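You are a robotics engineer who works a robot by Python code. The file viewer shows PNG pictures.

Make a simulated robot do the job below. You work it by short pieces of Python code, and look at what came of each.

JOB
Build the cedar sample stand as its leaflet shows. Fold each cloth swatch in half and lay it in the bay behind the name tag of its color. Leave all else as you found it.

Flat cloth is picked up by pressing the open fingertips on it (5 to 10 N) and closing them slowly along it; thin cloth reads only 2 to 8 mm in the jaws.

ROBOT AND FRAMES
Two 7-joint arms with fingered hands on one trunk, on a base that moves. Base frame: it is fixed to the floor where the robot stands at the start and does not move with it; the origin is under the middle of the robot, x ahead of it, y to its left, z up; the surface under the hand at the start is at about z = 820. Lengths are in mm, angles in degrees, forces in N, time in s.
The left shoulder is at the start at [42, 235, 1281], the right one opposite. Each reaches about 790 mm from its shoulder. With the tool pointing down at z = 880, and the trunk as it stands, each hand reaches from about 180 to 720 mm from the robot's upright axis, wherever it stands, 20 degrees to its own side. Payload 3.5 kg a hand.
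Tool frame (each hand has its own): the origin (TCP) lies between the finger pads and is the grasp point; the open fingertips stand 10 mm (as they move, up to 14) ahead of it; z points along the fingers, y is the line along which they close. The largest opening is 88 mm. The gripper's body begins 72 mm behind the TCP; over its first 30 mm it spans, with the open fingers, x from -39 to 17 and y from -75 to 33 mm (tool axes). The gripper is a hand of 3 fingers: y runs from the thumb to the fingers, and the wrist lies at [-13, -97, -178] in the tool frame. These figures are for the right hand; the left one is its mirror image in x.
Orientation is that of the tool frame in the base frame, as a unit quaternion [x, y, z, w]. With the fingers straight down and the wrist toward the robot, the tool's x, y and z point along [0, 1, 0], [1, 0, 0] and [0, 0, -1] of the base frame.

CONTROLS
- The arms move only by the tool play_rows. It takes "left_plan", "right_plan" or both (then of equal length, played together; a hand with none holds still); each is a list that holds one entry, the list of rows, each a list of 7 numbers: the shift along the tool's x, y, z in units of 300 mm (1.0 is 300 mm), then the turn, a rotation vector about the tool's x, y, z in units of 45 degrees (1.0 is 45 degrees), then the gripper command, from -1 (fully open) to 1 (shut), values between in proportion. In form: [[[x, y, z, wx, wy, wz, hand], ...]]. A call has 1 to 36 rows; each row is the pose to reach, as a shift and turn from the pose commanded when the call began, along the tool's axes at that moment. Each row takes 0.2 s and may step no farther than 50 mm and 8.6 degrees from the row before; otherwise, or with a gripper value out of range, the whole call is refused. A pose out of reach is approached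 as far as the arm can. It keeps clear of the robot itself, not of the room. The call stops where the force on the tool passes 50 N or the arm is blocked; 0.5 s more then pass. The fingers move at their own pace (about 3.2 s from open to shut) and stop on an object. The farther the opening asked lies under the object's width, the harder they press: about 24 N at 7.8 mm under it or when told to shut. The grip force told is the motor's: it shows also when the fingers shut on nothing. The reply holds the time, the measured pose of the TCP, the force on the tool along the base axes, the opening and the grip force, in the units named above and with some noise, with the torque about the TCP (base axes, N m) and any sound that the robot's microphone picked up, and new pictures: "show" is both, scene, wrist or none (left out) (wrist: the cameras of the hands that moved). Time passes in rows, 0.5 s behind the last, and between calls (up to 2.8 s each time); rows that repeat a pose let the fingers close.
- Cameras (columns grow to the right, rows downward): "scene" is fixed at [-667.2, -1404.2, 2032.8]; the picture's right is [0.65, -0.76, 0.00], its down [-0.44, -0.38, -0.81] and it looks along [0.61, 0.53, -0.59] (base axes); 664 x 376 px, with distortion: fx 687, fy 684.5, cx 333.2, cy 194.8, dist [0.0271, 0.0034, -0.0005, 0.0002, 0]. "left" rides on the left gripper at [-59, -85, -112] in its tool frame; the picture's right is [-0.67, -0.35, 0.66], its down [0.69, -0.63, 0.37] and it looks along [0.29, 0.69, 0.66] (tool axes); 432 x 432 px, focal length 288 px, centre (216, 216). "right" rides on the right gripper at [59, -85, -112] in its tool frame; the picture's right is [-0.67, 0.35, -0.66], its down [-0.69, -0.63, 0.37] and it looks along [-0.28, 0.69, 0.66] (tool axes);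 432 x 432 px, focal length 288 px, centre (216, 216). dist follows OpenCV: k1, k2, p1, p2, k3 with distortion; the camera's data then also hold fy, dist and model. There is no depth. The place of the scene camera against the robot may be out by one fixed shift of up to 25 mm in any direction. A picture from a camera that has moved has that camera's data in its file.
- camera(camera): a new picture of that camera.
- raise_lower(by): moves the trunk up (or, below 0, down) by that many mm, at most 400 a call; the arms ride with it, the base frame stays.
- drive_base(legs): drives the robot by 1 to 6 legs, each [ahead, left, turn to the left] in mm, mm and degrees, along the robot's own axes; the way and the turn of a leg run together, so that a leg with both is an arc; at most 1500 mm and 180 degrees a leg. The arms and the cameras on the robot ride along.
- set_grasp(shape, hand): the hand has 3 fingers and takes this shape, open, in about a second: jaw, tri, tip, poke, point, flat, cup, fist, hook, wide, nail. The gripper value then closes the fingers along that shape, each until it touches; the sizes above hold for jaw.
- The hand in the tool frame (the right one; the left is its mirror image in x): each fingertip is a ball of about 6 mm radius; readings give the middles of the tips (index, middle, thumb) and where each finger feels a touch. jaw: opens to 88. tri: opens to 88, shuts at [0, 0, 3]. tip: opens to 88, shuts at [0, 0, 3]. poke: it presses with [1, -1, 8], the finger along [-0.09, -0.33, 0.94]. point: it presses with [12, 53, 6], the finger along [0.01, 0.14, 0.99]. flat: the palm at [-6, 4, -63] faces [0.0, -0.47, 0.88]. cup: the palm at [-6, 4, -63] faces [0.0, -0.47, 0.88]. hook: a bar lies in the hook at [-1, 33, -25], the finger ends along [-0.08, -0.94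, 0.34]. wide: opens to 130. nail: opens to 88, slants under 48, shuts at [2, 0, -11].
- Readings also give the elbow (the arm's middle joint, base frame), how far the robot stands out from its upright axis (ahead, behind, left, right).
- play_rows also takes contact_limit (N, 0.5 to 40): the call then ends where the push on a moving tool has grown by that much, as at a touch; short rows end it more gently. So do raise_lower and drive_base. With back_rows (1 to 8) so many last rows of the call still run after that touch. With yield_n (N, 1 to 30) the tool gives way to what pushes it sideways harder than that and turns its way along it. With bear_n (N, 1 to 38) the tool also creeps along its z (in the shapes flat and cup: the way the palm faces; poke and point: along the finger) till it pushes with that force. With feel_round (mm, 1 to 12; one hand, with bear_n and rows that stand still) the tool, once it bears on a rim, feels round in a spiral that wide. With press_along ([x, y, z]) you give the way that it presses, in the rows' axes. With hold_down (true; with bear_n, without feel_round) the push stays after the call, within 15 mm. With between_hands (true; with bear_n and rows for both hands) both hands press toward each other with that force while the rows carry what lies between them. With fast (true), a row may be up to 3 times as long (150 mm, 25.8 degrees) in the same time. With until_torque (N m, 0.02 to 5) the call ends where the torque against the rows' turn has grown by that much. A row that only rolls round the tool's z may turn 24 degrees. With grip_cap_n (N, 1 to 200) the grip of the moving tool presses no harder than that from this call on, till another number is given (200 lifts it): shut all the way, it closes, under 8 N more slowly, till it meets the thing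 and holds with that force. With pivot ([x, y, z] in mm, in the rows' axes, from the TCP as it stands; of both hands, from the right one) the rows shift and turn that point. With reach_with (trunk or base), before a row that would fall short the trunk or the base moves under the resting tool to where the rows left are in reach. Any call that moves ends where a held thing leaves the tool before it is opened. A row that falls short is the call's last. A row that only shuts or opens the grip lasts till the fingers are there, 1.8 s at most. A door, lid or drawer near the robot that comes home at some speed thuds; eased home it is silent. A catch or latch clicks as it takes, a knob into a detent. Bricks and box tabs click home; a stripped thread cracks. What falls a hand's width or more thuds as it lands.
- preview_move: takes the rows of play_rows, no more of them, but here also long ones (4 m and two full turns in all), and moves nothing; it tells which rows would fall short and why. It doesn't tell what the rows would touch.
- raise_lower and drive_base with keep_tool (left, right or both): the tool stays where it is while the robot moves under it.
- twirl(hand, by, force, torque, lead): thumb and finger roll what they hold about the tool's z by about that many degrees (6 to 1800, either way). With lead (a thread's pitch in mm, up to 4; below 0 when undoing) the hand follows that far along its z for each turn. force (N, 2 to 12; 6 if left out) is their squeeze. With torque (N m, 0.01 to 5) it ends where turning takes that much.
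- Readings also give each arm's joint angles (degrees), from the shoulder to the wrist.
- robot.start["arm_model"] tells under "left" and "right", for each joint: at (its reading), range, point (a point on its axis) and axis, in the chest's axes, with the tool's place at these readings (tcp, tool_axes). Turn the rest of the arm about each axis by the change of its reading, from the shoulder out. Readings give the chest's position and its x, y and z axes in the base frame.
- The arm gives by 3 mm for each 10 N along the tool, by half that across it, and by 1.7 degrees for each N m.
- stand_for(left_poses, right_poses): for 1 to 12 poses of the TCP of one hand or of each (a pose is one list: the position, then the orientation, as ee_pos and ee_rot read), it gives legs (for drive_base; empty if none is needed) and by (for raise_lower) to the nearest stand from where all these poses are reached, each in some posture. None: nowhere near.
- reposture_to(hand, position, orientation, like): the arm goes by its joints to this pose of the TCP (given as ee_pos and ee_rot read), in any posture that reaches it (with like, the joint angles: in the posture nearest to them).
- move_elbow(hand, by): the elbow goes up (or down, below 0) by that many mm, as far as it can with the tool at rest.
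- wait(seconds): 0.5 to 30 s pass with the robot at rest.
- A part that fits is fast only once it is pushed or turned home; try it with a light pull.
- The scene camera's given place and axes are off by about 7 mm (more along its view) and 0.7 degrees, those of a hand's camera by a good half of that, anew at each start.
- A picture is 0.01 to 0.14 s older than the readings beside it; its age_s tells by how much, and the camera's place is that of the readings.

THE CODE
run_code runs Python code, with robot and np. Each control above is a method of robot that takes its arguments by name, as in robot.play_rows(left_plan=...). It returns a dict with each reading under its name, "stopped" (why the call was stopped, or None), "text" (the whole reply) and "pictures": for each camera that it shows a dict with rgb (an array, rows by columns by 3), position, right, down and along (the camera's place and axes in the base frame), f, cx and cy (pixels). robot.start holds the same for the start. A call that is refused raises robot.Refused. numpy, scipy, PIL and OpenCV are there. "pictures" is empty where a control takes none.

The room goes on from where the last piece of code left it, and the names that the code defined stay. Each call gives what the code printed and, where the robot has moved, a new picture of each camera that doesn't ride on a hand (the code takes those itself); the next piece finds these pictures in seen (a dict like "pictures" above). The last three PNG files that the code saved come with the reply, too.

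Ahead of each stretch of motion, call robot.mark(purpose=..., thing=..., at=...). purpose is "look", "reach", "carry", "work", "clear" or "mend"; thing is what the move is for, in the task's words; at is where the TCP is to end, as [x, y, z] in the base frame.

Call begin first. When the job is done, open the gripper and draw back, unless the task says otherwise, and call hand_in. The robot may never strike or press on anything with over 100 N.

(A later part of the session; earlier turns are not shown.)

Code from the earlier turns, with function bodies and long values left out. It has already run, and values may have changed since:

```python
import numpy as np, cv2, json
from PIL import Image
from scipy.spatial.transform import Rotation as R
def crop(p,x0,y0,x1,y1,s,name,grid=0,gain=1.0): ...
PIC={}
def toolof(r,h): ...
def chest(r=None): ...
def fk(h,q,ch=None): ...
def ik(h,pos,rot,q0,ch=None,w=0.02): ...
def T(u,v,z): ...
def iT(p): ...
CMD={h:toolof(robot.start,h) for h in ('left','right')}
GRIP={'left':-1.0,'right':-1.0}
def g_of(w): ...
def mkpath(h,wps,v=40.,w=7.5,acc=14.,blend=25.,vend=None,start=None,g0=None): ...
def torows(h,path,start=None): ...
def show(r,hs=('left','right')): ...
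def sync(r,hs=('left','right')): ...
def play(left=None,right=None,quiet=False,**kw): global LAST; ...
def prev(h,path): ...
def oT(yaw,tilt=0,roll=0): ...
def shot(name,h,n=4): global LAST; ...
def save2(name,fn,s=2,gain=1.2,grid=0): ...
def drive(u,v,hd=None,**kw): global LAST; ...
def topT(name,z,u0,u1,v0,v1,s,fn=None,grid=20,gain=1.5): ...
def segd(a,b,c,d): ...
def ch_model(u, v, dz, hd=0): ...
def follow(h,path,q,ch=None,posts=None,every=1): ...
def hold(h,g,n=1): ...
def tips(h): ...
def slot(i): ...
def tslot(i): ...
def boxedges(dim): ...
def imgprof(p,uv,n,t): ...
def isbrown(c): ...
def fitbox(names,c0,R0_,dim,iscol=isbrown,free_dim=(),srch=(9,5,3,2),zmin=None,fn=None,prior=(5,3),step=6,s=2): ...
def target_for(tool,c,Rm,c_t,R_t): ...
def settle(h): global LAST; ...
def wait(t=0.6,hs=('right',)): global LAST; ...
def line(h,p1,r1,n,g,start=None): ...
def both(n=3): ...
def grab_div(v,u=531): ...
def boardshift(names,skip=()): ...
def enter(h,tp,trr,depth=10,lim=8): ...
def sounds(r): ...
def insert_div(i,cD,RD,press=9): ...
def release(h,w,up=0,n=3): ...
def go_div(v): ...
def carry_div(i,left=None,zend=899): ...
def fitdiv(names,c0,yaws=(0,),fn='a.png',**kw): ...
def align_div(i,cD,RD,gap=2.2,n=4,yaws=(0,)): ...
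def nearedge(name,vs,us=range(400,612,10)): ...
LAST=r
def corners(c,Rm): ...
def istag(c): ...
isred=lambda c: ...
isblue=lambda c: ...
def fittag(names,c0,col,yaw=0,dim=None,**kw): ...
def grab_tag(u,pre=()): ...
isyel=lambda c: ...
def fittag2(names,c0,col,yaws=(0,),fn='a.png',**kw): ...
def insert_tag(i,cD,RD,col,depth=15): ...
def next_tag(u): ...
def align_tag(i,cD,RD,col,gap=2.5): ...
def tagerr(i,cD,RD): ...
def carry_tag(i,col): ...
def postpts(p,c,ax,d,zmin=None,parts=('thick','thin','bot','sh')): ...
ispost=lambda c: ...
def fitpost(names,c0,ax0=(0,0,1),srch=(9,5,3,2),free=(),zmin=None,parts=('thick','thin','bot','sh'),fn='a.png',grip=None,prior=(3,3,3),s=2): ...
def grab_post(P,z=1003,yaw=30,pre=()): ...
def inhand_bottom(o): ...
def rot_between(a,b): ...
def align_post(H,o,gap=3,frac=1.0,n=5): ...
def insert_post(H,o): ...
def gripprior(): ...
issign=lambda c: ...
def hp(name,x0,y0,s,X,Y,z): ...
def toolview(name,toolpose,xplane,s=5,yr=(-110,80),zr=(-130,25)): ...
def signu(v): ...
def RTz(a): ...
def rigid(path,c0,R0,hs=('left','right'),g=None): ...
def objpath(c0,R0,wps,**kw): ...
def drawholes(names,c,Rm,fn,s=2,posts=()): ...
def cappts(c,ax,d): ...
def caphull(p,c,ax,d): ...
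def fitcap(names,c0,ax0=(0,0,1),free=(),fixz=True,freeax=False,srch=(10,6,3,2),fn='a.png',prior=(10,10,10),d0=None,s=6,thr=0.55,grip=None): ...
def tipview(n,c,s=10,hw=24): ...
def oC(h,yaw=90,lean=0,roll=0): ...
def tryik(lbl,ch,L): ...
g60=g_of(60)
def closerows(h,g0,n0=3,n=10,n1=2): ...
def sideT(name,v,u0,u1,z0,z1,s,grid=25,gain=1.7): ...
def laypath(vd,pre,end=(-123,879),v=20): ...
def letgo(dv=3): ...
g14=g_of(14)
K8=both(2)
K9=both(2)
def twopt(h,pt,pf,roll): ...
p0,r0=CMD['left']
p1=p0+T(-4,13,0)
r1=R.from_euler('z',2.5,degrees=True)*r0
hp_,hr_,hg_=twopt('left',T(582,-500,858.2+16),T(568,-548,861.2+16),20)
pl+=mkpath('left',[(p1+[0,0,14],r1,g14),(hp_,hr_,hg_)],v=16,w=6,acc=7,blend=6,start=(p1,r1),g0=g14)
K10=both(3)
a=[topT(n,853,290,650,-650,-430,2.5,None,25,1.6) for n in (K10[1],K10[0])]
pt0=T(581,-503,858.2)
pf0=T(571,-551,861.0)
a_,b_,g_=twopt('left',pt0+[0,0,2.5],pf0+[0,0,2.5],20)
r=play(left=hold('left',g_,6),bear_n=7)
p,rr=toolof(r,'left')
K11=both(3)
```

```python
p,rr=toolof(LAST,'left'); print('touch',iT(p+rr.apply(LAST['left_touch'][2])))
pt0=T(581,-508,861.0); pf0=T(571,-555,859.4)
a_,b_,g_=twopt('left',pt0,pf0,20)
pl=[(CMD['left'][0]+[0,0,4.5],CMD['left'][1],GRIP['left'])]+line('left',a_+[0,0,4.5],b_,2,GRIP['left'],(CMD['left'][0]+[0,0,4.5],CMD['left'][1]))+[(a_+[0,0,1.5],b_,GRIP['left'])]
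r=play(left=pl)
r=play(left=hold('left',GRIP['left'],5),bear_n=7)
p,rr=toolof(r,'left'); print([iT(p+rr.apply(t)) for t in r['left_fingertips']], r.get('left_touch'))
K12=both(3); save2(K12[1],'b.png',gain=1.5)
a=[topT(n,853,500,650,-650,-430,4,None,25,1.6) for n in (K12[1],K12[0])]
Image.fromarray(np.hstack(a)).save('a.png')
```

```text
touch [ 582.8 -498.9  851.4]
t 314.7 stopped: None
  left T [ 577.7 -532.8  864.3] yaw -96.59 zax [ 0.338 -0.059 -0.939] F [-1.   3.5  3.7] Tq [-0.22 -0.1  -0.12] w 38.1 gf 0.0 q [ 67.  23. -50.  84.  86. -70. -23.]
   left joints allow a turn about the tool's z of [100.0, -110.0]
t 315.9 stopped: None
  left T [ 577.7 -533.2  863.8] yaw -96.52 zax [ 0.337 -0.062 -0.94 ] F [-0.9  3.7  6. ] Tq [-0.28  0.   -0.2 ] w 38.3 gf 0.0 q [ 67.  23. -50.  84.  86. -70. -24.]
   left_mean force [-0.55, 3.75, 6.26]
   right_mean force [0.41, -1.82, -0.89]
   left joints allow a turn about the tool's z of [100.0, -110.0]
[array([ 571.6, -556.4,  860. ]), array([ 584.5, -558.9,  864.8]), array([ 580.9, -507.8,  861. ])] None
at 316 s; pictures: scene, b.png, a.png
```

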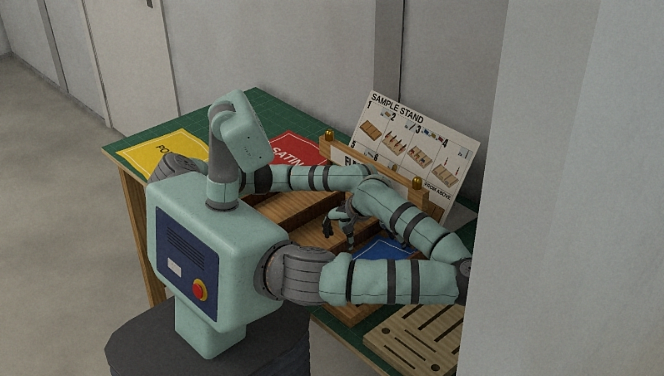

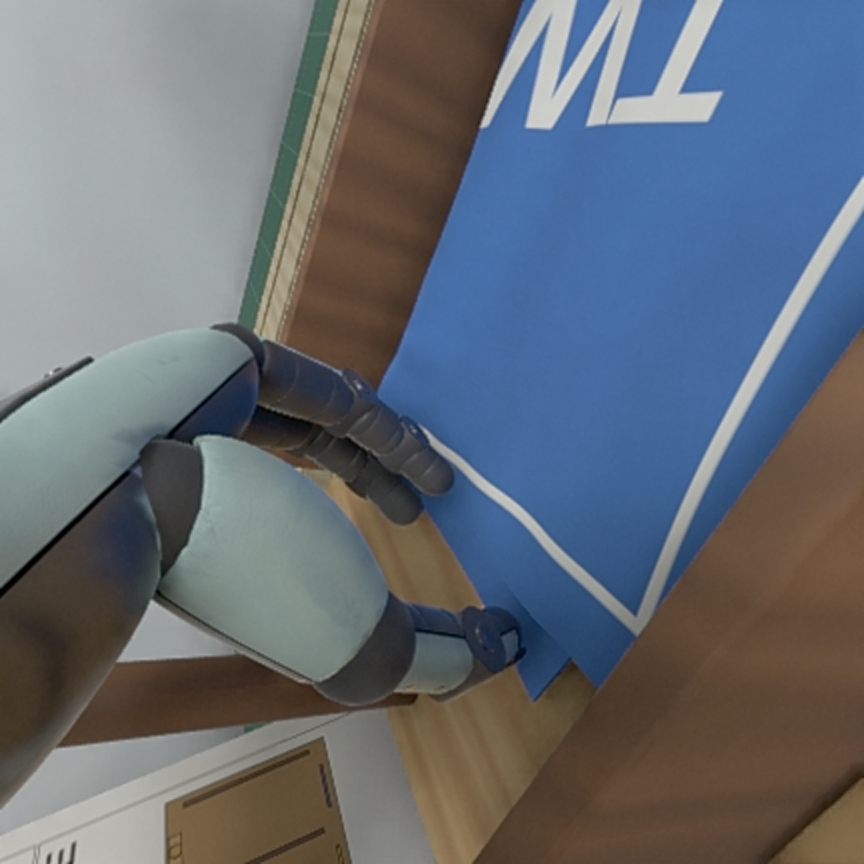

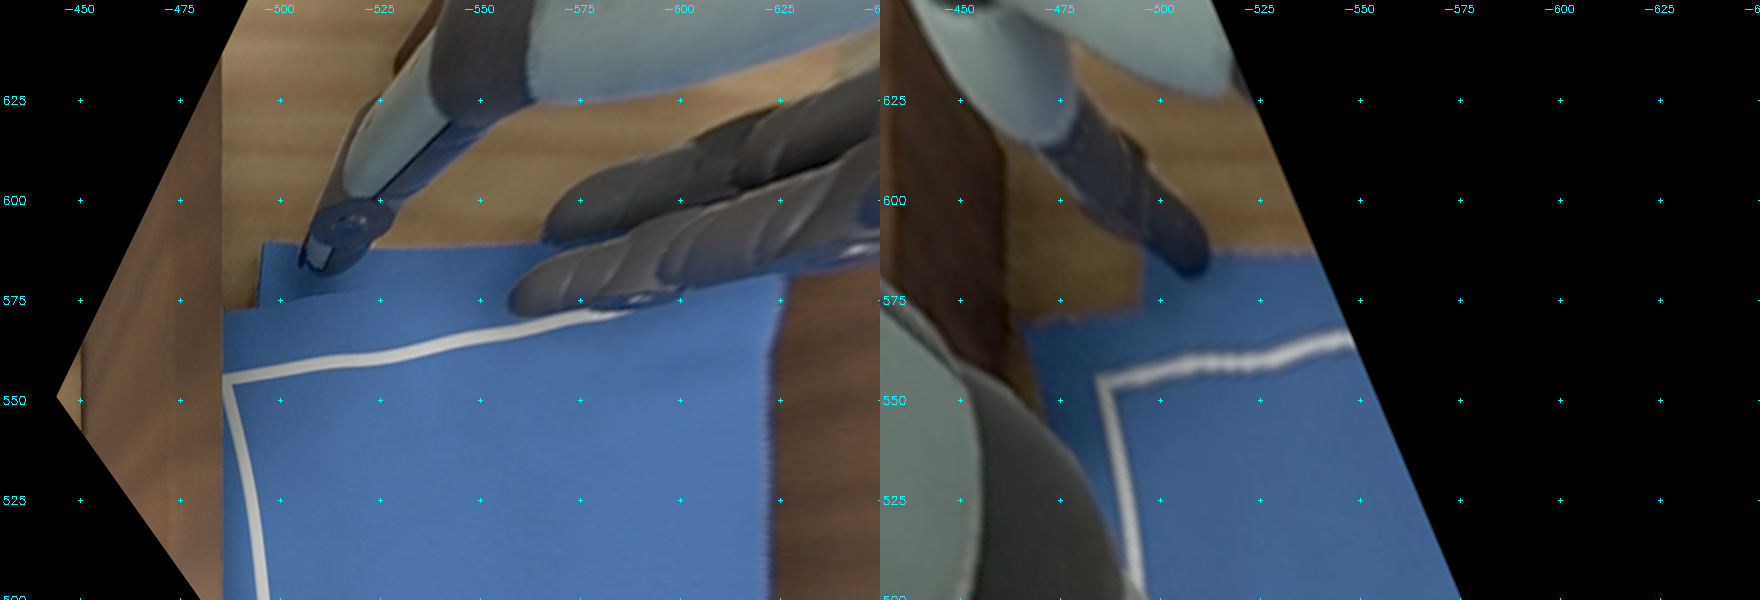

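```python
def spread(pt,pfa,pfb,n):
    A=twopt('left',pt,pfa,20); out=[]
    for i in range(1,n+1):
        B=twopt('left',pt,pfa+(pfb-pfa)*i/n,20)
        out.append((CMD['left'][0]+B[0]-A[0],B[1]*A[1].inv()*CMD['left'][1],GRIP['left']+B[2]-A[2]))
    return out
pt1=T(580.9,-507.8,861.0); pf1=T(571.6,-556.4,860.0); pf2=T(575,-571,859.2)
pl=spread(pt1,pf1,pf2,4)
r=play(left=pl)
p,rr=toolof(r,'left'); print([iT(p+rr.apply(t)) for t in r['left_fingertips']], r.get('left_touch'))
K13=both(3); save2(K13[1],'b.png',gain=1.5)
a=[topT(n,853,500,650,-650,-430,4,None,25,1.6) for n in (K13[1],K13[0])]
Image.fromarray(np.hstack(a)).save('a.png')
```

```text
t 317.2 stopped: None
  left T [ 579.5 -539.7  863.6] yaw -92.63 zax [ 0.34  -0.026 -0.94 ] F [-0.6  4.3  8. ] Tq [-0.38  0.06 -0.27] w 52.4 gf 0.2 q [ 68.  22. -51.  84.  82. -70. -17.]
   left joints allow a turn about the tool's z of [90.0, -100.0]
[array([ 574.4, -575.3,  859.7]), array([ 587.5, -572.2,  863.9]), array([ 582.1, -507.9,  861.2])] None
at 317 s; pictures: scene, b.png, a.png
```

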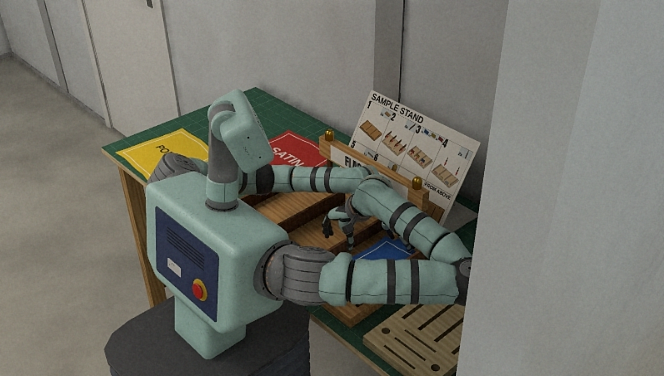

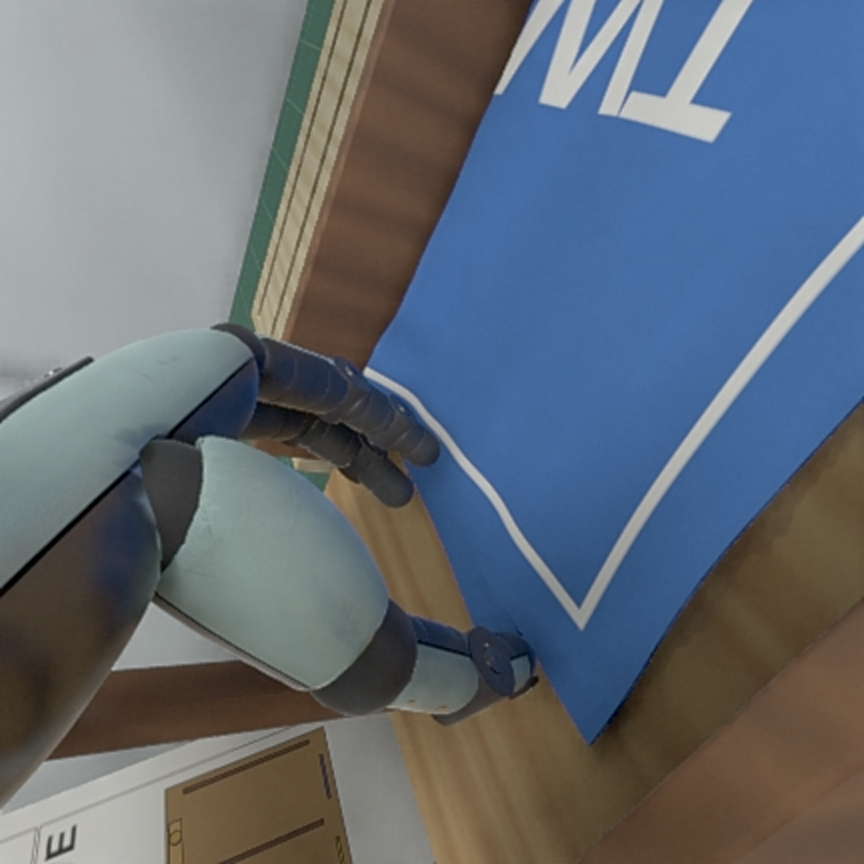

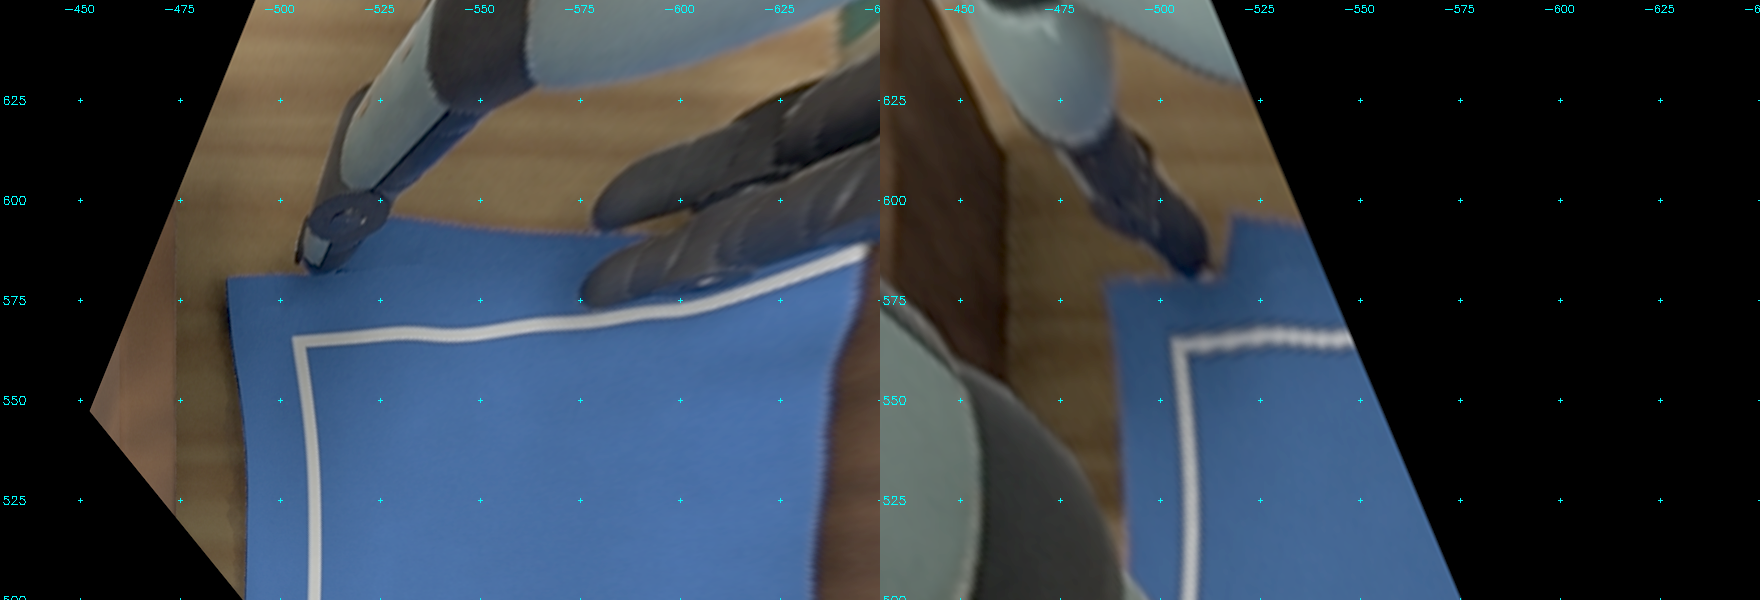

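```python
def padpose(pf,w,yaw=80,roll=24,lean=0):
    """right hand: index ball at pf, opening w"""
    Rr=oC('right',yaw,lean,roll); y=(w+11.5)/2
    p=pf-Rr.apply([5,y-.3,3]); return p,Rr,g_of(w)
def handpts(P,w):
    p,Rr=P[:2]; y=(w+11.5)/2
    for nm,t in (('index',[5,y,3]),('middle',[-9,y,3]),('thumb',[0,-y,2]),('nail',[1,-y-3,10.4]),('PIPout',[5,38+.42*(y-6),-27]),('prox44',[5,43+.33*(y-6),-38]),('flange',[-13,-68,-125]),('wrist',[-13,-97,-178]),('cam',[59,-85,-112])): print('  ',nm,iT(p+Rr.apply(t)))
P=padpose(T(573,-495,858),8,80,26,3); handpts(P,8)
P2=padpose(T(587,-516,858),72,80,26,-1); handpts(P2,72)
sync(LAST)
pl=mkpath('left',[(CMD['left'][0]+T(-3,3,22),CMD['left'][1],None),(T(555,-500,950),oC('left',90,0,8),g60),(T(545,-385,1005),oC('left'),g60)],v=34,acc=10,blend=15)
Ph=(P[0]+[0,0,42],P[1],P[2])
pr=hold('right',GRIP['right'],4)+mkpath('right',[(T(500,-535,960),oC('right',84,0,15),g_of(20)),Ph],v=34,acc=10,blend=25)
for i in range(max(len(pl),len(pr))): print(np.round(iT(pl[min(i,len(pl)-1)][0])),np.round(iT(pr[min(i,len(pr)-1)][0])))
prev('left',pl); prev('right',pr)
follow('right',pr[4:]+[P,P2],np.array(LAST['right_joint angles']),posts=[T(634,-538,1049)],every=3)
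```

```text
index [ 573.  -494.7  858. ]
   middle [ 585.5 -497.1  864. ]
   thumb [ 574.4 -514.8  858.7]
   nail [ 576.8 -517.1  850.3]
   PIPout [ 563.9 -466.9  888.6]
   prox44 [ 559.7 -462.9  899.1]
   flange [ 522.6 -581.   971. ]
   wrist [ 495.6 -612.3 1015. ]
   cam [ 462.  -584.5  926.8]
   index [ 587.  -515.7  858. ]
   middle [ 599.4 -518.1  864.1]
   thumb [ 577.4 -598.8  856. ]
   nail [ 579.7 -601.7  847.9]
   PIPout [ 575.7 -504.1  885.7]
   prox44 [ 571.2 -502.1  895.7]
   flange [ 528.9 -624.7  974.2]
   wrist [ 500.9 -652.3 1020.1]
   cam [ 468.2 -629.1  930.2]
[ 578. -538.  872.] [ 350. -544. 1000.]
[ 575. -534.  888.] [ 350. -544. 1000.]
[ 568. -523.  910.] [ 350. -544. 1000.]
[ 560. -508.  936.] [ 350. -544. 1000.]
[ 554. -487.  956.] [ 360. -544.  998.]
[ 551. -459.  969.] [ 379. -543.  993.]
[ 549. -431.  983.] [ 408. -541.  985.]
[ 547. -408.  994.] [ 440. -539.  976.]
[ 546. -393. 1001.] [ 473. -537.  967.]
[ 545. -385. 1005.] [ 503. -532.  956.]
[ 545. -385. 1005.] [ 530. -523.  938.]
[ 545. -385. 1005.] [ 552. -514.  921.]
[ 545. -385. 1005.] [ 567. -508.  909.]
[ 545. -385. 1005.] [ 575. -505.  904.]
left 10 every row is in reach
left fingertips at the last pose, as now bent (base frame): [[493.0, -476.0, 1000.0], [508.0, -473.0, 1000.0], [505.0, -409.0, 1002.0]]
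right 14 right hand would fall short: row 11, 12, 13, 14 (row 11: the arm would meet the other arm; short by 26.0 mm and 3.0 degrees; another posture of the arm reaches the last pose; with reach_with the robot looks for a place from which the rows are in reach)
right fingertips at the last pose, as now bent (base frame): [[527.0, -526.0, 904.0], [539.0, -530.0, 910.0], [514.0, -597.0, 898.0]]
    [ 360. -544.  998.] [ 74.  69. -49. 140. 118. -72.  17.] 0.0 elbow [ 329. -922. 1132.] clear 311
    [ 440. -539.  976.] [ 71.  64. -50. 130. 107. -71.  11.] 0.0 elbow [ 340. -909. 1107.] clear 258
    [ 530. -523.  938.] [ 66.  55. -51. 117.  89. -65.   2.] 0.0 elbow [ 353. -883. 1062.] clear 192
    [ 575. -505.  904.] [ 62.  48. -51. 108.  76. -57.  -5.] 0.0 elbow [ 355. -861. 1025.] clear 157
    [ 583. -558.  860.] [ 57.  53. -52. 106.  75. -54. -12.] 0.0 elbow [ 333. -885. 1018.] clear 176
at 317 s; pictures: scene
```

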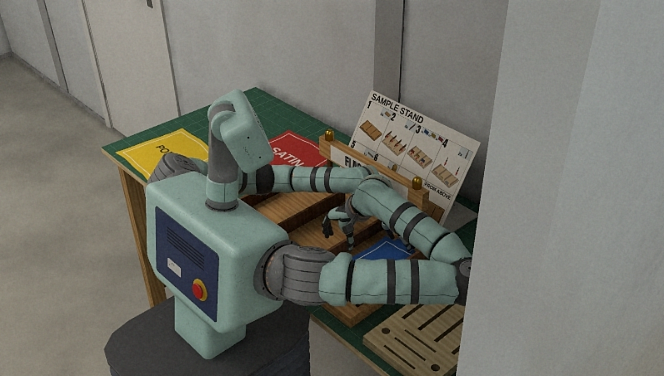

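```python
shot('Rn','right',8)
topT('Rn',853,300,480,-640,-440,5,'a.png',25,1.7)
crop(PIC['Rn'],20,230,220,432,5,'b.png',0,1.9)
```

```text
at 317 s; pictures: a.png, b.png
```

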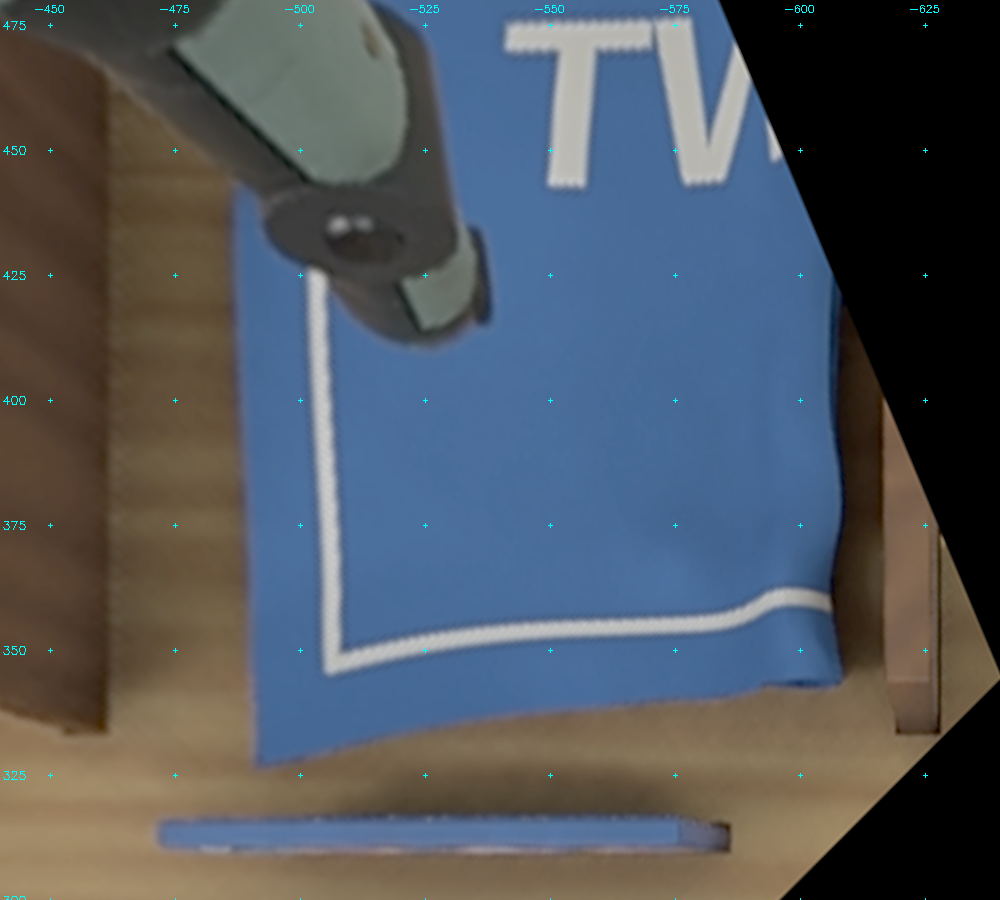

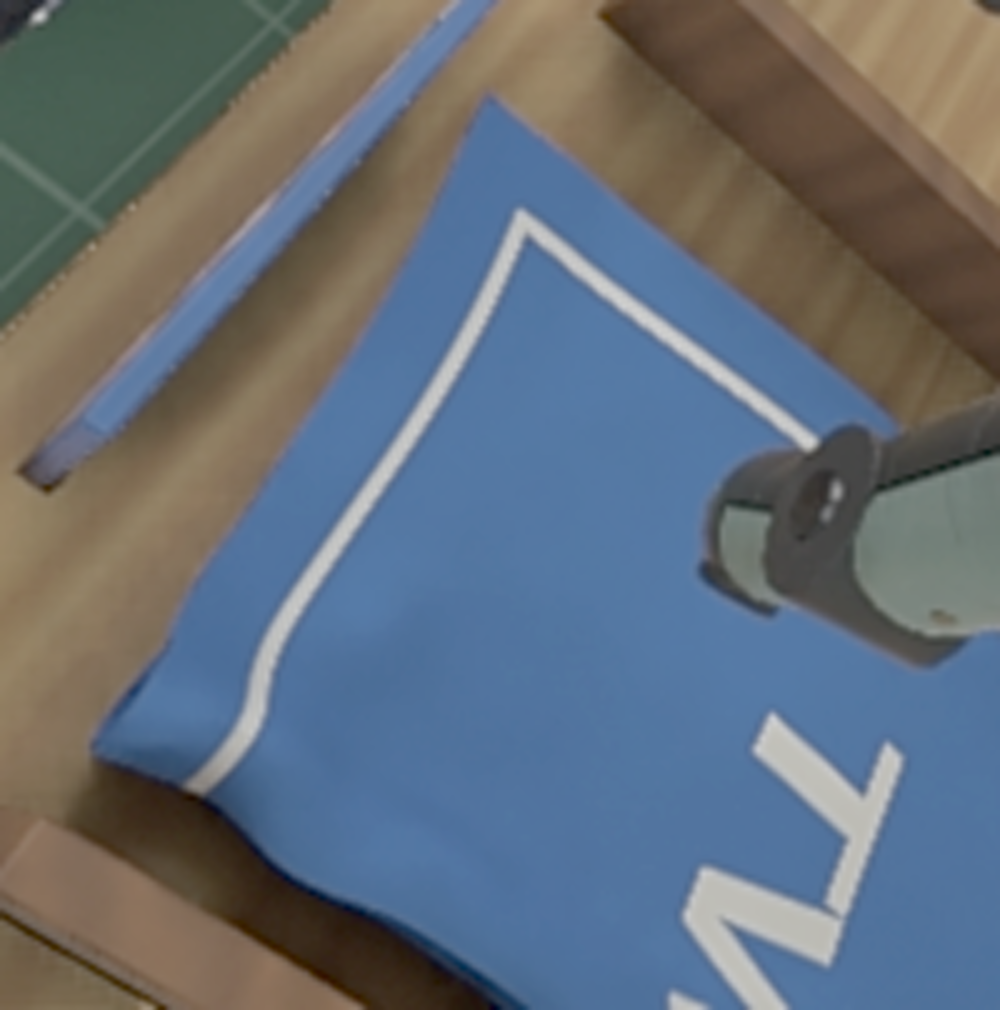

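```python
sync(LAST)
robot.mark(purpose='mend',thing='blue swatch',at=T(300,-501,862).tolist())
pl=mkpath('left',[(CMD['left'][0]+T(-3,4,25),CMD['left'][1],None),(T(566,-505,935),oT(-62,0),g_of(44))],v=28,acc=10,blend=12)
r=play(left=pl)
r=drive(-42,-470)
ch=chest()
for h,L in (('right',[T(300,-501,915),T(300,-501,861),T(360,-486,861),T(350,-600,975),T(350,-410,1135),T(350,-630,965)]),('left',[T(540,-502,915),T(540,-502,861),T(540,-600,975),T(540,-410,1135),T(540,-630,965)])):
    print(h); follow(h,[(p,oT(0,0),0) for p in L],np.array(LAST[h+'_joint angles']),posts=[T(634,-538,1049),T(634,-202,1049)])
```

```text
t 319.3 stopped: None
  left T [ 566.4 -506.1  932.5] yaw -61.77 zax [ 0.005  0.01  -1.   ] F [ 0.8  2.  -0.7] Tq [-0.08  0.14 -0.24] w 44.3 gf 0.1 q [ 75.  29. -50.  92.  89. -83.  30.]
   left joints allow a turn about the tool's z of [90.0, -100.0]
t 320.9 stopped: None
  left T [ 486.5 -520.3  932.7] yaw -62.58 zax [ 0.001  0.011 -1.   ] F [-1.5  1.2 -0.6] Tq [-0.17 -0.23 -0.08] w 44.3 gf 0.1 q [ 75.  29. -50.  91.  90. -83.  30.]
  right T [ 270.6 -556.2 1000.3] yaw 89.32 zax [-0.002 -0.    -1.   ] F [-0.  -2.9  1.1] Tq [ 0.35 -0.   -0.02] w 57.5 gf 0.1 q [ 75.  70. -48. 141. 119. -72.  19.]
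robot T [ -36.9 -471.     0. ] -6.0 chest [ -16.1 -473.7 1128.2] [0.9808, -0.1021, -0.1659]
right
    [ 300. -501.  915.] [ 103.   36.  -91.  140.   94. -119.  169.] 0.1 elbow [ 341. -751. 1177.] clear 359
    [ 300. -501.  861.] [  95.   32.  -97.  137.   83. -119.  170.] 0.0 elbow [ 343. -748. 1129.] clear 346
    [ 360. -486.  861.] [  93.   35.  -93.  126.   78. -109.  152.] 0.0 elbow [ 340. -762. 1125.] clear 331
    [ 350. -600.  975.] [  62.   46.  -38.  142.  121. -162.  153.] 7.9 elbow [ 277. -865. 1026.] clear 390
    [ 350. -410. 1135.] [ 112.   25.  -53.  109.  139. -155.  165.] 0.0 elbow [ 333. -685. 1229.] clear 377
    [ 350. -630.  965.] [  53.   46.  -29.  142.  118. -162.  143.] 14.5 elbow [ 249. -881.  995.] clear 388
left
    [ 540. -502.  915.] [  77.   20.  -54.   84.   68. -110.  103.] 0.0 elbow [ 329. -232. 1037.] clear 202
    [ 540. -502.  861.] [  73.   19.  -58.   81.   60. -102.  101.] 0.0 elbow [ 320. -231. 1013.] clear 197
    [ 540. -600.  975.] [  92.    4.  -52.   63.   70. -111.  102.] 0.0 elbow [ 327. -332. 1091.] clear 223
    [ 540. -410. 1135.] [  97.   39.  -45.   88.  103. -128.  105.] 0.0 elbow [ 337. -169. 1175.] clear 301
    [ 540. -630.  965.] [  99.    1.  -63.   54.   75. -100.  102.] 0.0 elbow [ 321. -358. 1119.] clear 226
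at 321 s; pictures: scene
```

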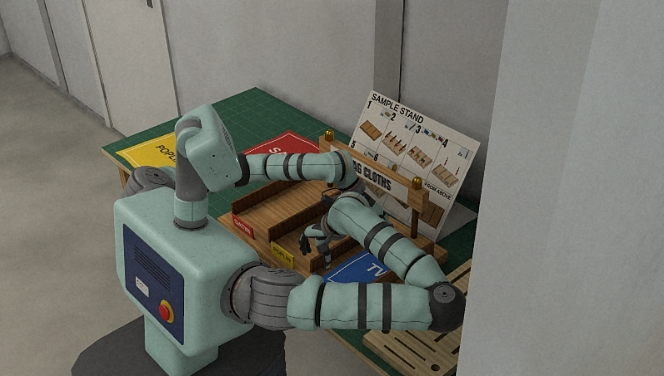

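```python
qr=np.array(LAST['right_joint angles'])
for yaw,tl in ((20,0),(30,0),(10,-10),(0,0)):
    print('yaw',yaw,tl)
    for p in (T(302,-514,861),T(360,-486,861),T(350,-600,975),T(350,-410,1135),T(350,-630,965)):
        q,e=ik('right',p,oT(yaw,tl),np.array([70,50,-65,130,90,-100,100.]),w=0.05); pts=fk('right',q)[2]
        print('  ',np.round(iT(p)),np.round(q),round(e,1),'elb',np.round(iT(pts[3])),'d',round(np.linalg.norm(pts[5]-pts[1])))
print(iT(fk('right',qr)[2][1]))
```

```text
yaw 20 0
   [ 302. -514.  861.] [  64.   41.  -73.  142.   67. -119.  125.] 0.1 elb [ 285. -836. 1007.] d 248
   [ 360. -486.  861.] [  68.   38.  -70.  129.   66. -109.  114.] 0.0 elb [ 300. -816. 1019.] d 307
   [ 350. -600.  975.] [  48.   37.  -21.  142.  112. -155.  114.] 6.3 elb [ 244. -848.  956.] d 246
   [ 350. -410. 1135.] [ 119.   37.  -63.  113.  117. -112.  120.] 0.1 elb [ 316. -735. 1273.] d 371
   [ 350. -630.  965.] [  41.   35.  -12.  142.  112. -156.  105.] 10.1 elb [ 215. -854.  930.] d 246
yaw 30 0
   [ 302. -514.  861.] [  63.   45.  -71.  142.   63. -107.  107.] 0.0 elb [ 276. -855. 1009.] d 247
   [ 360. -486.  861.] [ 67.  41. -69. 129.  64. -98.  98.] 0.0 elb [ 293. -832. 1020.] d 306
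   [ 350. -600.  975.] [  49.   45.  -22.  142.  102. -130.   90.] 2.4 elb [ 235. -885.  980.] d 246
   [ 350. -410. 1135.] [ 113.   38.  -57.  114.  115. -110.  108.] 0.1 elb [ 325. -745. 1249.] d 368
   [ 350. -630.  965.] [  40.   43.  -12.  142.  104. -134.   83.] 4.4 elb [ 205. -887.  949.] d 246
yaw 10 -10
   [ 302. -514.  861.] [  75.   40.  -77.  136.   84. -119.  138.] 0.1 elb [ 313. -816. 1053.] d 274
   [ 360. -486.  861.] [  76.   36.  -72.  122.   83. -112.  125.] 0.1 elb [ 319. -796. 1049.] d 334
   [ 350. -600.  975.] [  84.   66.  -61.  139.  103. -107.  115.] 0.0 elb [ 267. -910. 1153.] d 261
   [ 350. -410. 1135.] [ 124.   35.  -68.  104.  130. -114.  125.] 0.1 elb [ 308. -718. 1293.] d 406
   [ 350. -630.  965.] [  78.   72.  -57.  140.  101. -103.  109.] 0.0 elb [ 240. -937. 1145.] d 253
yaw 0 0
   [ 302. -514.  861.] [  80.   36.  -85.  139.   85. -134.  165.] 0.2 elb [ 324. -787. 1060.] d 262
   [ 360. -486.  861.] [  76.   33.  -77.  126.   79. -127.  147.] 0.1 elb [ 320. -780. 1040.] d 319
   [ 350. -600.  975.] [  62.   46.  -38.  142.  121. -162.  153.] 7.9 elb [ 277. -865. 1026.] d 246
   [ 350. -410. 1135.] [ 130.   35.  -74.  109.  126. -115.  141.] 0.1 elb [ 292. -707. 1320.] d 387
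   [ 350. -630.  965.] [  53.   46.  -29.  142.  118. -162.  143.] 14.5 elb [ 249. -881.  995.] d 246
[  41.9 -707.9 1134.1]
at 321 s; pictures: none, as the robot has not moved
```

```python
sync(LAST)
g44=g_of(44)
Rn=oT(18,-3)
def at_index(h,pf,Rr,w):
    y=(w+11.5)/2; return pf-Rr.apply([5 if h=='right' else -5,y-.3,3])
Gn=at_index('right',T(334.5,-496,858.2),Rn,60); handpts((Gn,Rn),60)
pr=mkpath('right',[(Gn+[0,0,66],Rn,g60),(Gn+[0,0,48],Rn,g60)],v=36,acc=12,blend=10)
pl=mkpath('left',[(T(542,-502,915),oT(0,0),g44)],v=36,acc=12)
prev('left',pl); prev('right',pr)
r=play(left=pl,right=pr)
K14=both(3); save2(K14[0],'a.png',gain=1.5); save2(K14[1],'b.png',gain=1.5)
a=[topT(n,853,290,650,-650,-430,2.5,None,25,1.6) for n in K14]
Image.fromarray(np.hstack(a)).save('c.png')
```

```text
index [ 334.8 -495.9  858.2]
   middle [ 339.1 -509.2  858.2]
   thumb [ 268.5 -522.7  862.9]
   nail [ 264.9 -522.8  854.7]
   PIPout [ 350.3 -490.9  887.4]
   prox44 [ 353.  -490.   898.2]
   flange [ 248.2 -543.   991.4]
   wrist [ 223.3 -551.1 1045.9]
   cam [ 209.1 -480.   979.3]
left 11 every row is in reach
left fingertips at the last pose, as now bent (base frame): [[515.0, -563.0, 911.0], [517.0, -549.0, 912.0], [459.0, -552.0, 913.0]]
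right 13 right hand would fall short: row 5, 6, 7, 8, 9, 10, 11 (row 5: joint 4, 6 at its end (1 is at the shoulder); short by 4.0 mm and 4.0 degrees; another posture of the arm reaches the last pose; with reach_with the robot looks for a place from which the rows are in reach)
right fingertips at the last pose, as now bent (base frame): [[283.0, -527.0, 906.0], [286.0, -541.0, 906.0], [214.0, -547.0, 911.0]]
t 323.2 stopped: None
  left T [ 510.8 -511.9  924.9] yaw -34.96 zax [-0.001  0.002 -1.   ] F [-1.3  1.3 -0.4] Tq [-0.17 -0.29 -0.07] w 44.3 gf 0.0 q [ 76.  28. -54.  93.  75. -89.  64.]
  right T [ 282.5 -540.6  977. ] yaw 65.74 zax [-0.019 -0.015 -1.   ] F [-0.9 -0.3  0.1] Tq [ 0.06 -0.08 -0.04] w 57.8 gf 0.1 q [  46.   20.  -16.  144.  136. -164.   90.]
   right hand out of reach, approached as far as the arm can row 5 (row 5: joint 4, 6 at its end (1 is at the shoulder); short by 4.0 mm and 4.0 degrees)
   left joints allow a turn about the tool's z of [100.0, -80.0]
   right joints allow a turn about the tool's z of [0.0, -90.0]
at 323 s; pictures: scene, a.png, b.png, c.png
```

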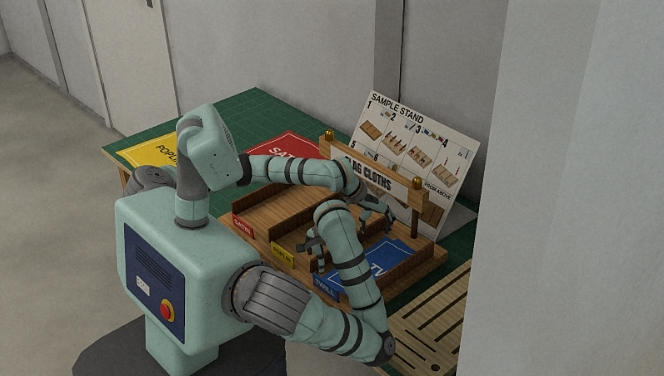

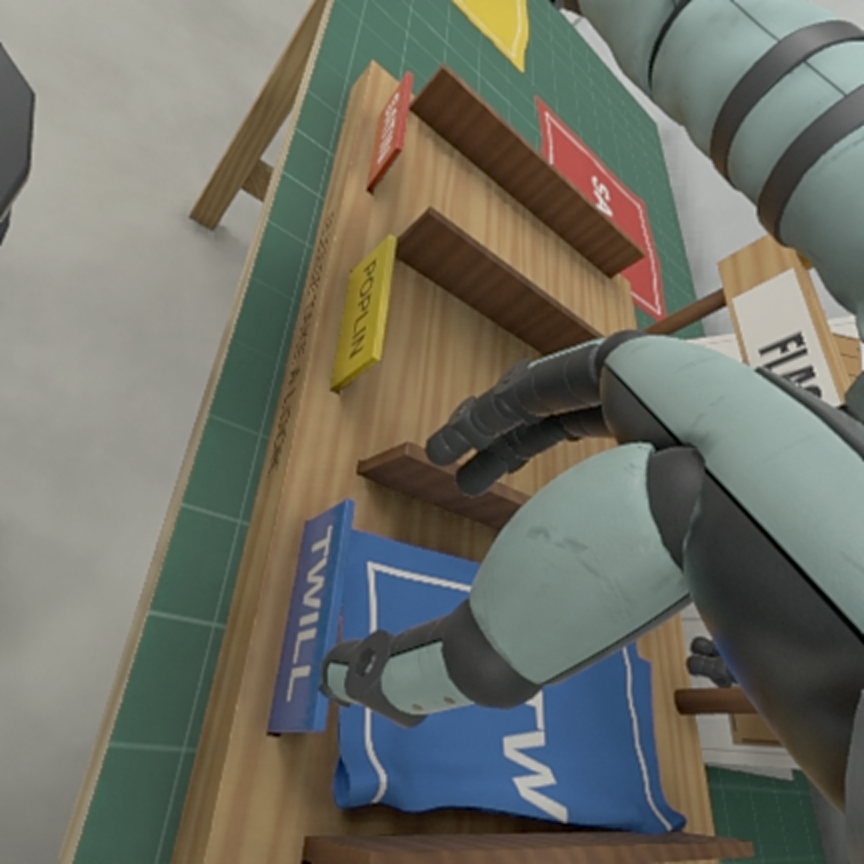

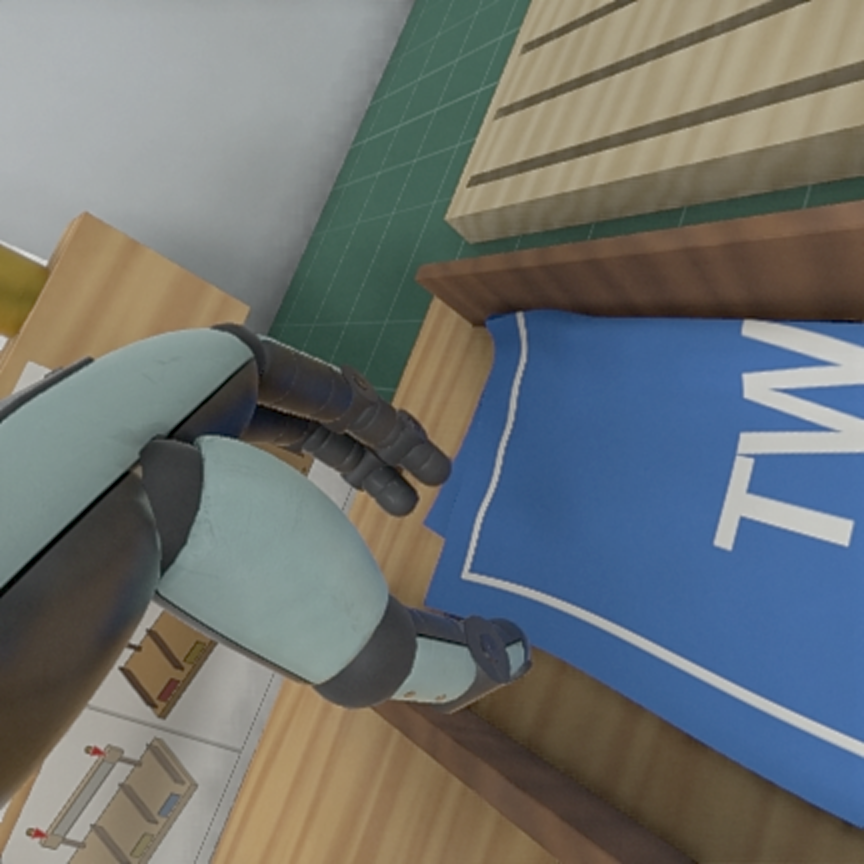

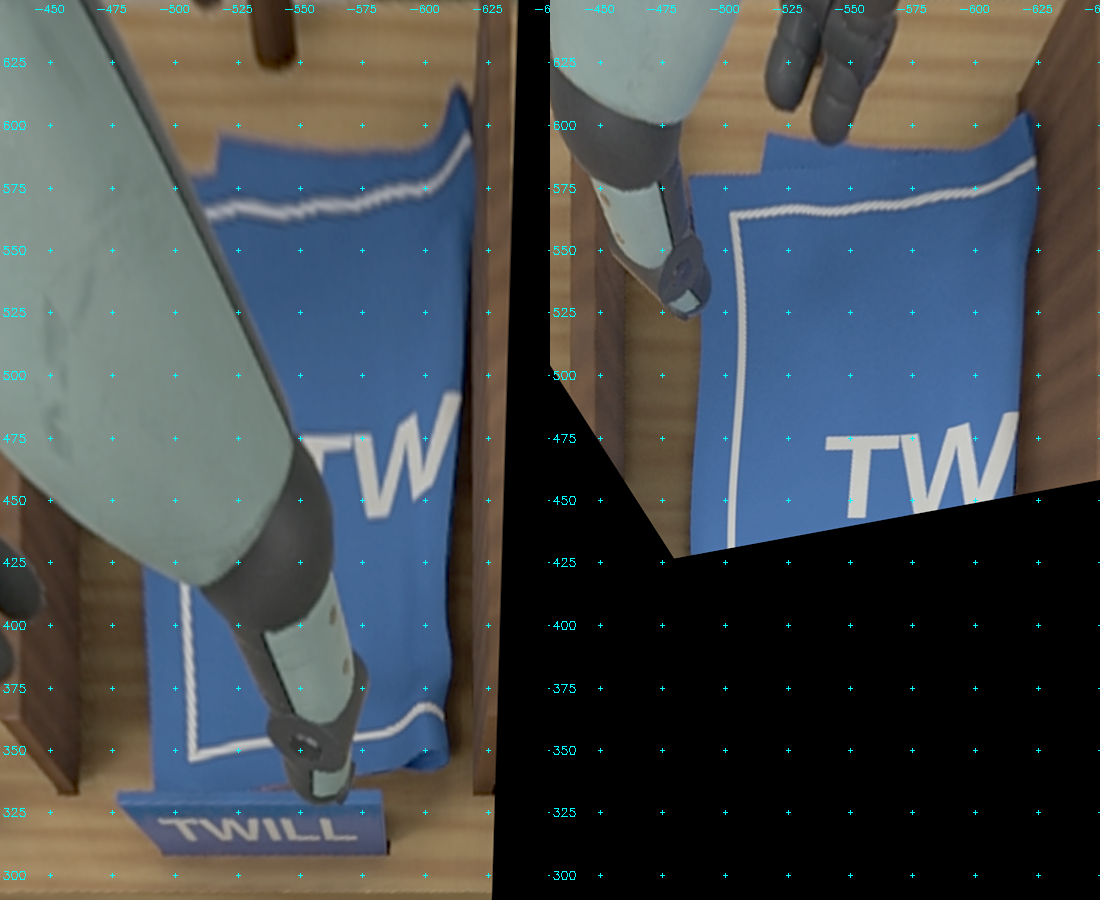

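```python
print('elbow',iT(LAST['right_elbow']),iT(LAST['left_elbow']))
sync(LAST)
qr=np.array(LAST['right_joint angles']); ql=np.array(LAST['left_joint angles'])
for ub,vb in ((-90,-540),(-70,-580),(-110,-500)):
    ch=ch_model(ub,vb,-130); print(ub,vb)
    for p,o in ((CMD['right'][0],CMD['right'][1]),(T(302,-514,915),oT(18,-3)),(T(360,-486,861),oT(5,0)),(T(350,-410,1135),oT(10,0)),(T(350,-630,965),oT(10,0))):
        q,e=ik('right',p,o,np.array([70,50,-65,130,90,-100,100.]),ch,w=0.05); pts=fk('right',q,ch)[2]
        print('  R',np.round(iT(p)),np.round(q),round(e,1),'elb',np.round(iT(pts[3])),'d',round(np.linalg.norm(pts[5]-pts[1])))
    for p in (T(545,-502,861),T(540,-410,1135),T(540,-630,965)):
        q,e=ik('left',p,oT(0,0),ql,ch); pts=fk('left',q,ch)[2]
        print('  L',np.round(iT(p)),np.round(q),round(e,1),'elb',np.round(iT(pts[3])),'d',round(np.linalg.norm(pts[5]-pts[1])))
```

```text
elbow [ 236.  -771.9  909. ] [ 326.8 -186.6 1046. ]
-90 -540
  R [ 282. -541.  977.] [ 73.  44. -50. 129.  97. -91.  56.] 0.1 elb [ 253. -905. 1069.] d 305
  R [ 302. -514.  915.] [  82.   33.  -71.  125.   83. -114.  125.] 0.1 elb [ 280. -834. 1081.] d 323
  R [ 360. -486.  861.] [  77.   23.  -73.  107.   71. -114.  128.] 0.1 elb [ 273. -794. 1036.] d 396
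  R [ 350. -410. 1135.] [ 120.   22.  -65.   91.  113. -116.  122.] 0.1 elb [ 266. -723. 1265.] d 454
  R [ 350. -630.  965.] [  79.   56.  -61.  132.   87. -109.  115.] 0.0 elb [ 238. -945. 1118.] d 290
  L [ 545. -502.  861.] [ 74.  25. -56.  73.  60. -89.  86.] 0.0 elb [ 269. -265. 1029.] d 505
  L [ 540. -410. 1135.] [  98.   46.  -50.   78.   99. -112.   84.] 0.0 elb [ 271. -202. 1191.] d 491
  L [ 540. -630.  965.] [ 93.   8. -56.  53.  69. -97.  90.] 0.0 elb [ 280. -383. 1107.] d 550
-70 -580
  R [ 282. -541.  977.] [ 78.  37. -54. 128.  93. -93.  64.] 0.1 elb [ 291. -904. 1074.] d 308
  R [ 302. -514.  915.] [  87.   25.  -74.  121.   85. -117.  132.] 0.1 elb [ 308. -827. 1089.] d 338
  R [ 360. -486.  861.] [  80.   16.  -75.  103.   73. -117.  133.] 0.1 elb [ 294. -793. 1038.] d 411
  R [ 350. -410. 1135.] [ 123.   15.  -66.   85.  113. -116.  124.] 0.1 elb [ 275. -723. 1269.] d 473
  R [ 350. -630.  965.] [  85.   49.  -66.  132.   90. -114.  126.] 0.1 elb [ 282. -945. 1127.] d 290
  L [ 545. -502.  861.] [ 69.  32. -54.  84.  61. -92.  88.] 0.0 elb [ 276. -260. 1020.] d 474
  L [ 540. -410. 1135.] [  96.   54.  -50.   87.  102. -111.   85.] 0.0 elb [ 272. -200. 1192.] d 467
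  L [ 540. -630.  965.] [  88.   17.  -56.   71.   73. -104.   97.] 0.0 elb [ 308. -369. 1091.] d 512
-110 -500
  R [ 282. -541.  977.] [ 68.  50. -44. 128. 101. -90.  47.] 0.1 elb [ 212. -899. 1063.] d 308
  R [ 302. -514.  915.] [  78.   40.  -67.  127.   81. -110.  116.] 0.0 elb [ 246. -839. 1076.] d 314
  R [ 360. -486.  861.] [  74.   30.  -71.  110.   69. -110.  122.] 0.0 elb [ 248. -794. 1036.] d 385
  R [ 350. -410. 1135.] [ 117.   29.  -64.   95.  112. -115.  119.] 0.1 elb [ 253. -721. 1258.] d 439
  R [ 350. -630.  965.] [  74.   63.  -56.  131.   85. -101.  104.] 0.0 elb [ 192. -938. 1116.] d 297
  L [ 545. -502.  861.] [ 79.  17. -58.  59.  59. -83.  83.] 0.0 elb [ 257. -275. 1044.] d 539
  L [ 540. -410. 1135.] [ 100.   37.  -49.   68.   94. -111.   82.] 0.0 elb [ 265. -208. 1191.] d 518
  L [ 540. -630.  965.] [105.  -8. -58.  17.  69. -79.  73.] 0.2 elb [ 222. -433. 1141.] d 589
at 323 s; pictures: none, as the robot has not moved
```

```python
robot.mark(purpose='mend',thing='blue swatch',at=T(302,-514,910).tolist())
r=robot.move_elbow(hand='right',by=150); LAST=r; sync(r); show(r,['right']); print('elbow',iT(r['right_elbow']))
if r['right_elbow'][2]>980:
    r=drive(-85,-550,keep_tool='both'); print('elbow',iT(r['right_elbow']))
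    pr=mkpath('right',[(Gn+[0,0,66],Rn,g60),(Gn+[0,0,48],Rn,g60)],v=36,acc=12,blend=10)
    pl=mkpath('left',[(T(542,-502,915),oT(0,0),g44)],v=36,acc=12)
    prev('left',pl); prev('right',pr)
```

```text
t 323.8 stopped: None
  right T [ 282.5 -540.7  976.7] yaw 65.74 zax [-0.019 -0.015 -1.   ] F [-2.2 -1.5  1.7] Tq [ 0.06 -0.25 -0.02] w 57.8 gf 0.1 q [  46.   22.  -17.  144.  130. -156.   84.]
   right hand out of reach, approached as far as the arm can row 1
elbow [ 239.2 -782.7  915. ]
at 324 s; pictures: scene
```

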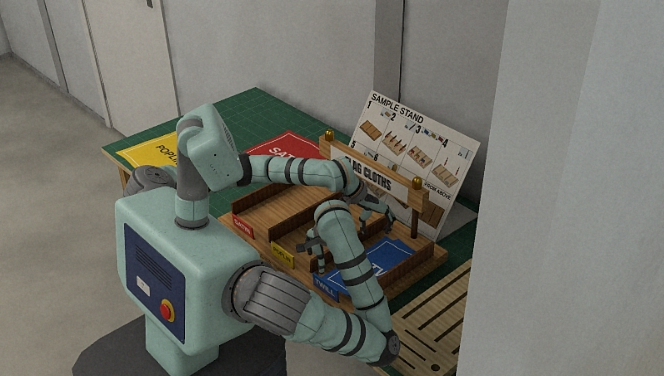

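```python
r=drive(-85,-550,keep_tool='both'); print('elbow',iT(r['right_elbow']))
pr=mkpath('right',[(Gn+[0,0,66],Rn,g60),(Gn+[0,0,48],Rn,g60)],v=36,acc=12,blend=10)
pl=mkpath('left',[(T(542,-502,915),oT(0,0),g44)],v=36,acc=12)
prev('left',pl); prev('right',pr)
```

```text
t 326.4 stopped: None
  left T [ 510.8 -509.1  924. ] yaw -34.70 zax [-0.001  0.002 -1.   ] F [0.6 1.4 0.9] Tq [-0.01 -0.03 -0.36] w 44.3 gf 0.1 q [ 73.  36. -49.  88.  79. -83.  49.]
  right T [ 282.7 -537.6  976.3] yaw 65.96 zax [-0.019 -0.017 -1.   ] F [ 0.  -2.1  0.5] Tq [ 0.1   0.06 -0.08] w 57.8 gf 0.0 q [  51.    5.  -22.  128.  117. -162.   78.]
robot T [ -86.5 -549.9    0. ] -5.8 chest [ -63.2 -549.7 1128. ] [0.981, -0.0989, -0.167]
elbow [ 200.3 -766.6  912. ]
left 7 every row is in reach
left fingertips at the last pose, as now bent (base frame): [[515.0, -564.0, 911.0], [517.0, -550.0, 912.0], [459.0, -553.0, 913.0]]
right 9 every row is in reach
right fingertips at the last pose, as now bent (base frame): [[283.0, -529.0, 906.0], [286.0, -542.0, 906.0], [213.0, -549.0, 911.0]]
at 326 s; pictures: scene
```

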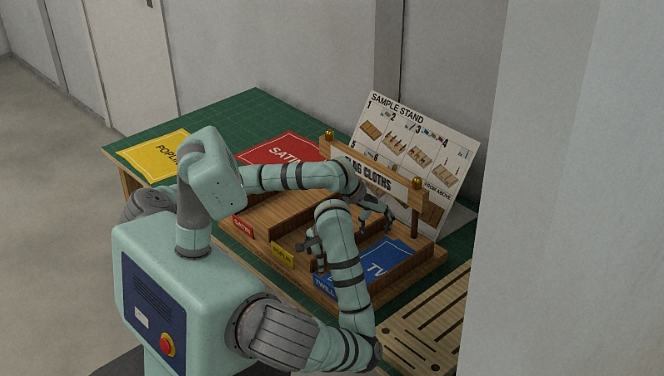

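```python
r=robot.move_elbow(hand='right',by=170); LAST=r; sync(r); show(r,['right']); print('elbow',iT(r['right_elbow']))
def okprev(**pp):
    ok=True
    for h,p in pp.items():
        t=robot.preview_move(**{h+'_plan':[torows(h,p)]})['text']
        if 'every row is in reach' not in t: ok=False; print(h,t)
    return ok
pr=mkpath('right',[(Gn+[0,0,66],Rn,g60),(Gn+[0,0,48],Rn,g60)],v=36,acc=12,blend=10)
pl=mkpath('left',[(T(542,-502,915),oT(0,0),g44)],v=36,acc=12)
if r['right_elbow'][2]>1000 and okprev(left=pl,right=pr):
    r=play(left=pl,right=pr); print('elbow',iT(r['right_elbow']))
    K14=both(3); save2(K14[0],'a.png',gain=1.5); save2(K14[1],'b.png',gain=1.5)
    a=[topT(n,853,290,650,-650,-430,2.5,None,25,1.6) for n in K14]
    Image.fromarray(np.hstack(a)).save('c.png')
```

```text
t 327.9 stopped: None
  right T [ 282.4 -538.5  976.6] yaw 65.96 zax [-0.015 -0.016 -1.   ] F [-1.5 -2.6  1.5] Tq [ 0.11 -0.02 -0.06] w 57.8 gf 0.0 q [ 77.  43. -53. 129.  96. -90.  59.]
elbow [ 266.8 -905.5 1080. ]
t 330.1 stopped: None
  left T [ 542.5 -502.4  914.8] yaw -0.05 zax [ 0.    -0.003 -1.   ] F [-0.8  1.6  0. ] Tq [-0.19 -0.14 -0.34] w 44.3 gf 0.1 q [ 77.  30. -53.  82.  68. -98.  90.]
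  right T [ 302.5 -511.1  910.9] yaw 17.97 zax [-0.054 -0.017 -0.998] F [-0.3 -0.7  0.8] Tq [-0.07 -0.03  0.11] w 57.8 gf 0.1 q [  87.   31.  -74.  124.   84. -113.  128.]
   left joints allow a turn about the tool's z of [100.0, -80.0]
   right joints allow a turn about the tool's z of [30.0, -110.0]
elbow [ 291.1 -828.6 1093. ]
at 330 s; pictures: scene, a.png, b.png, c.png
```

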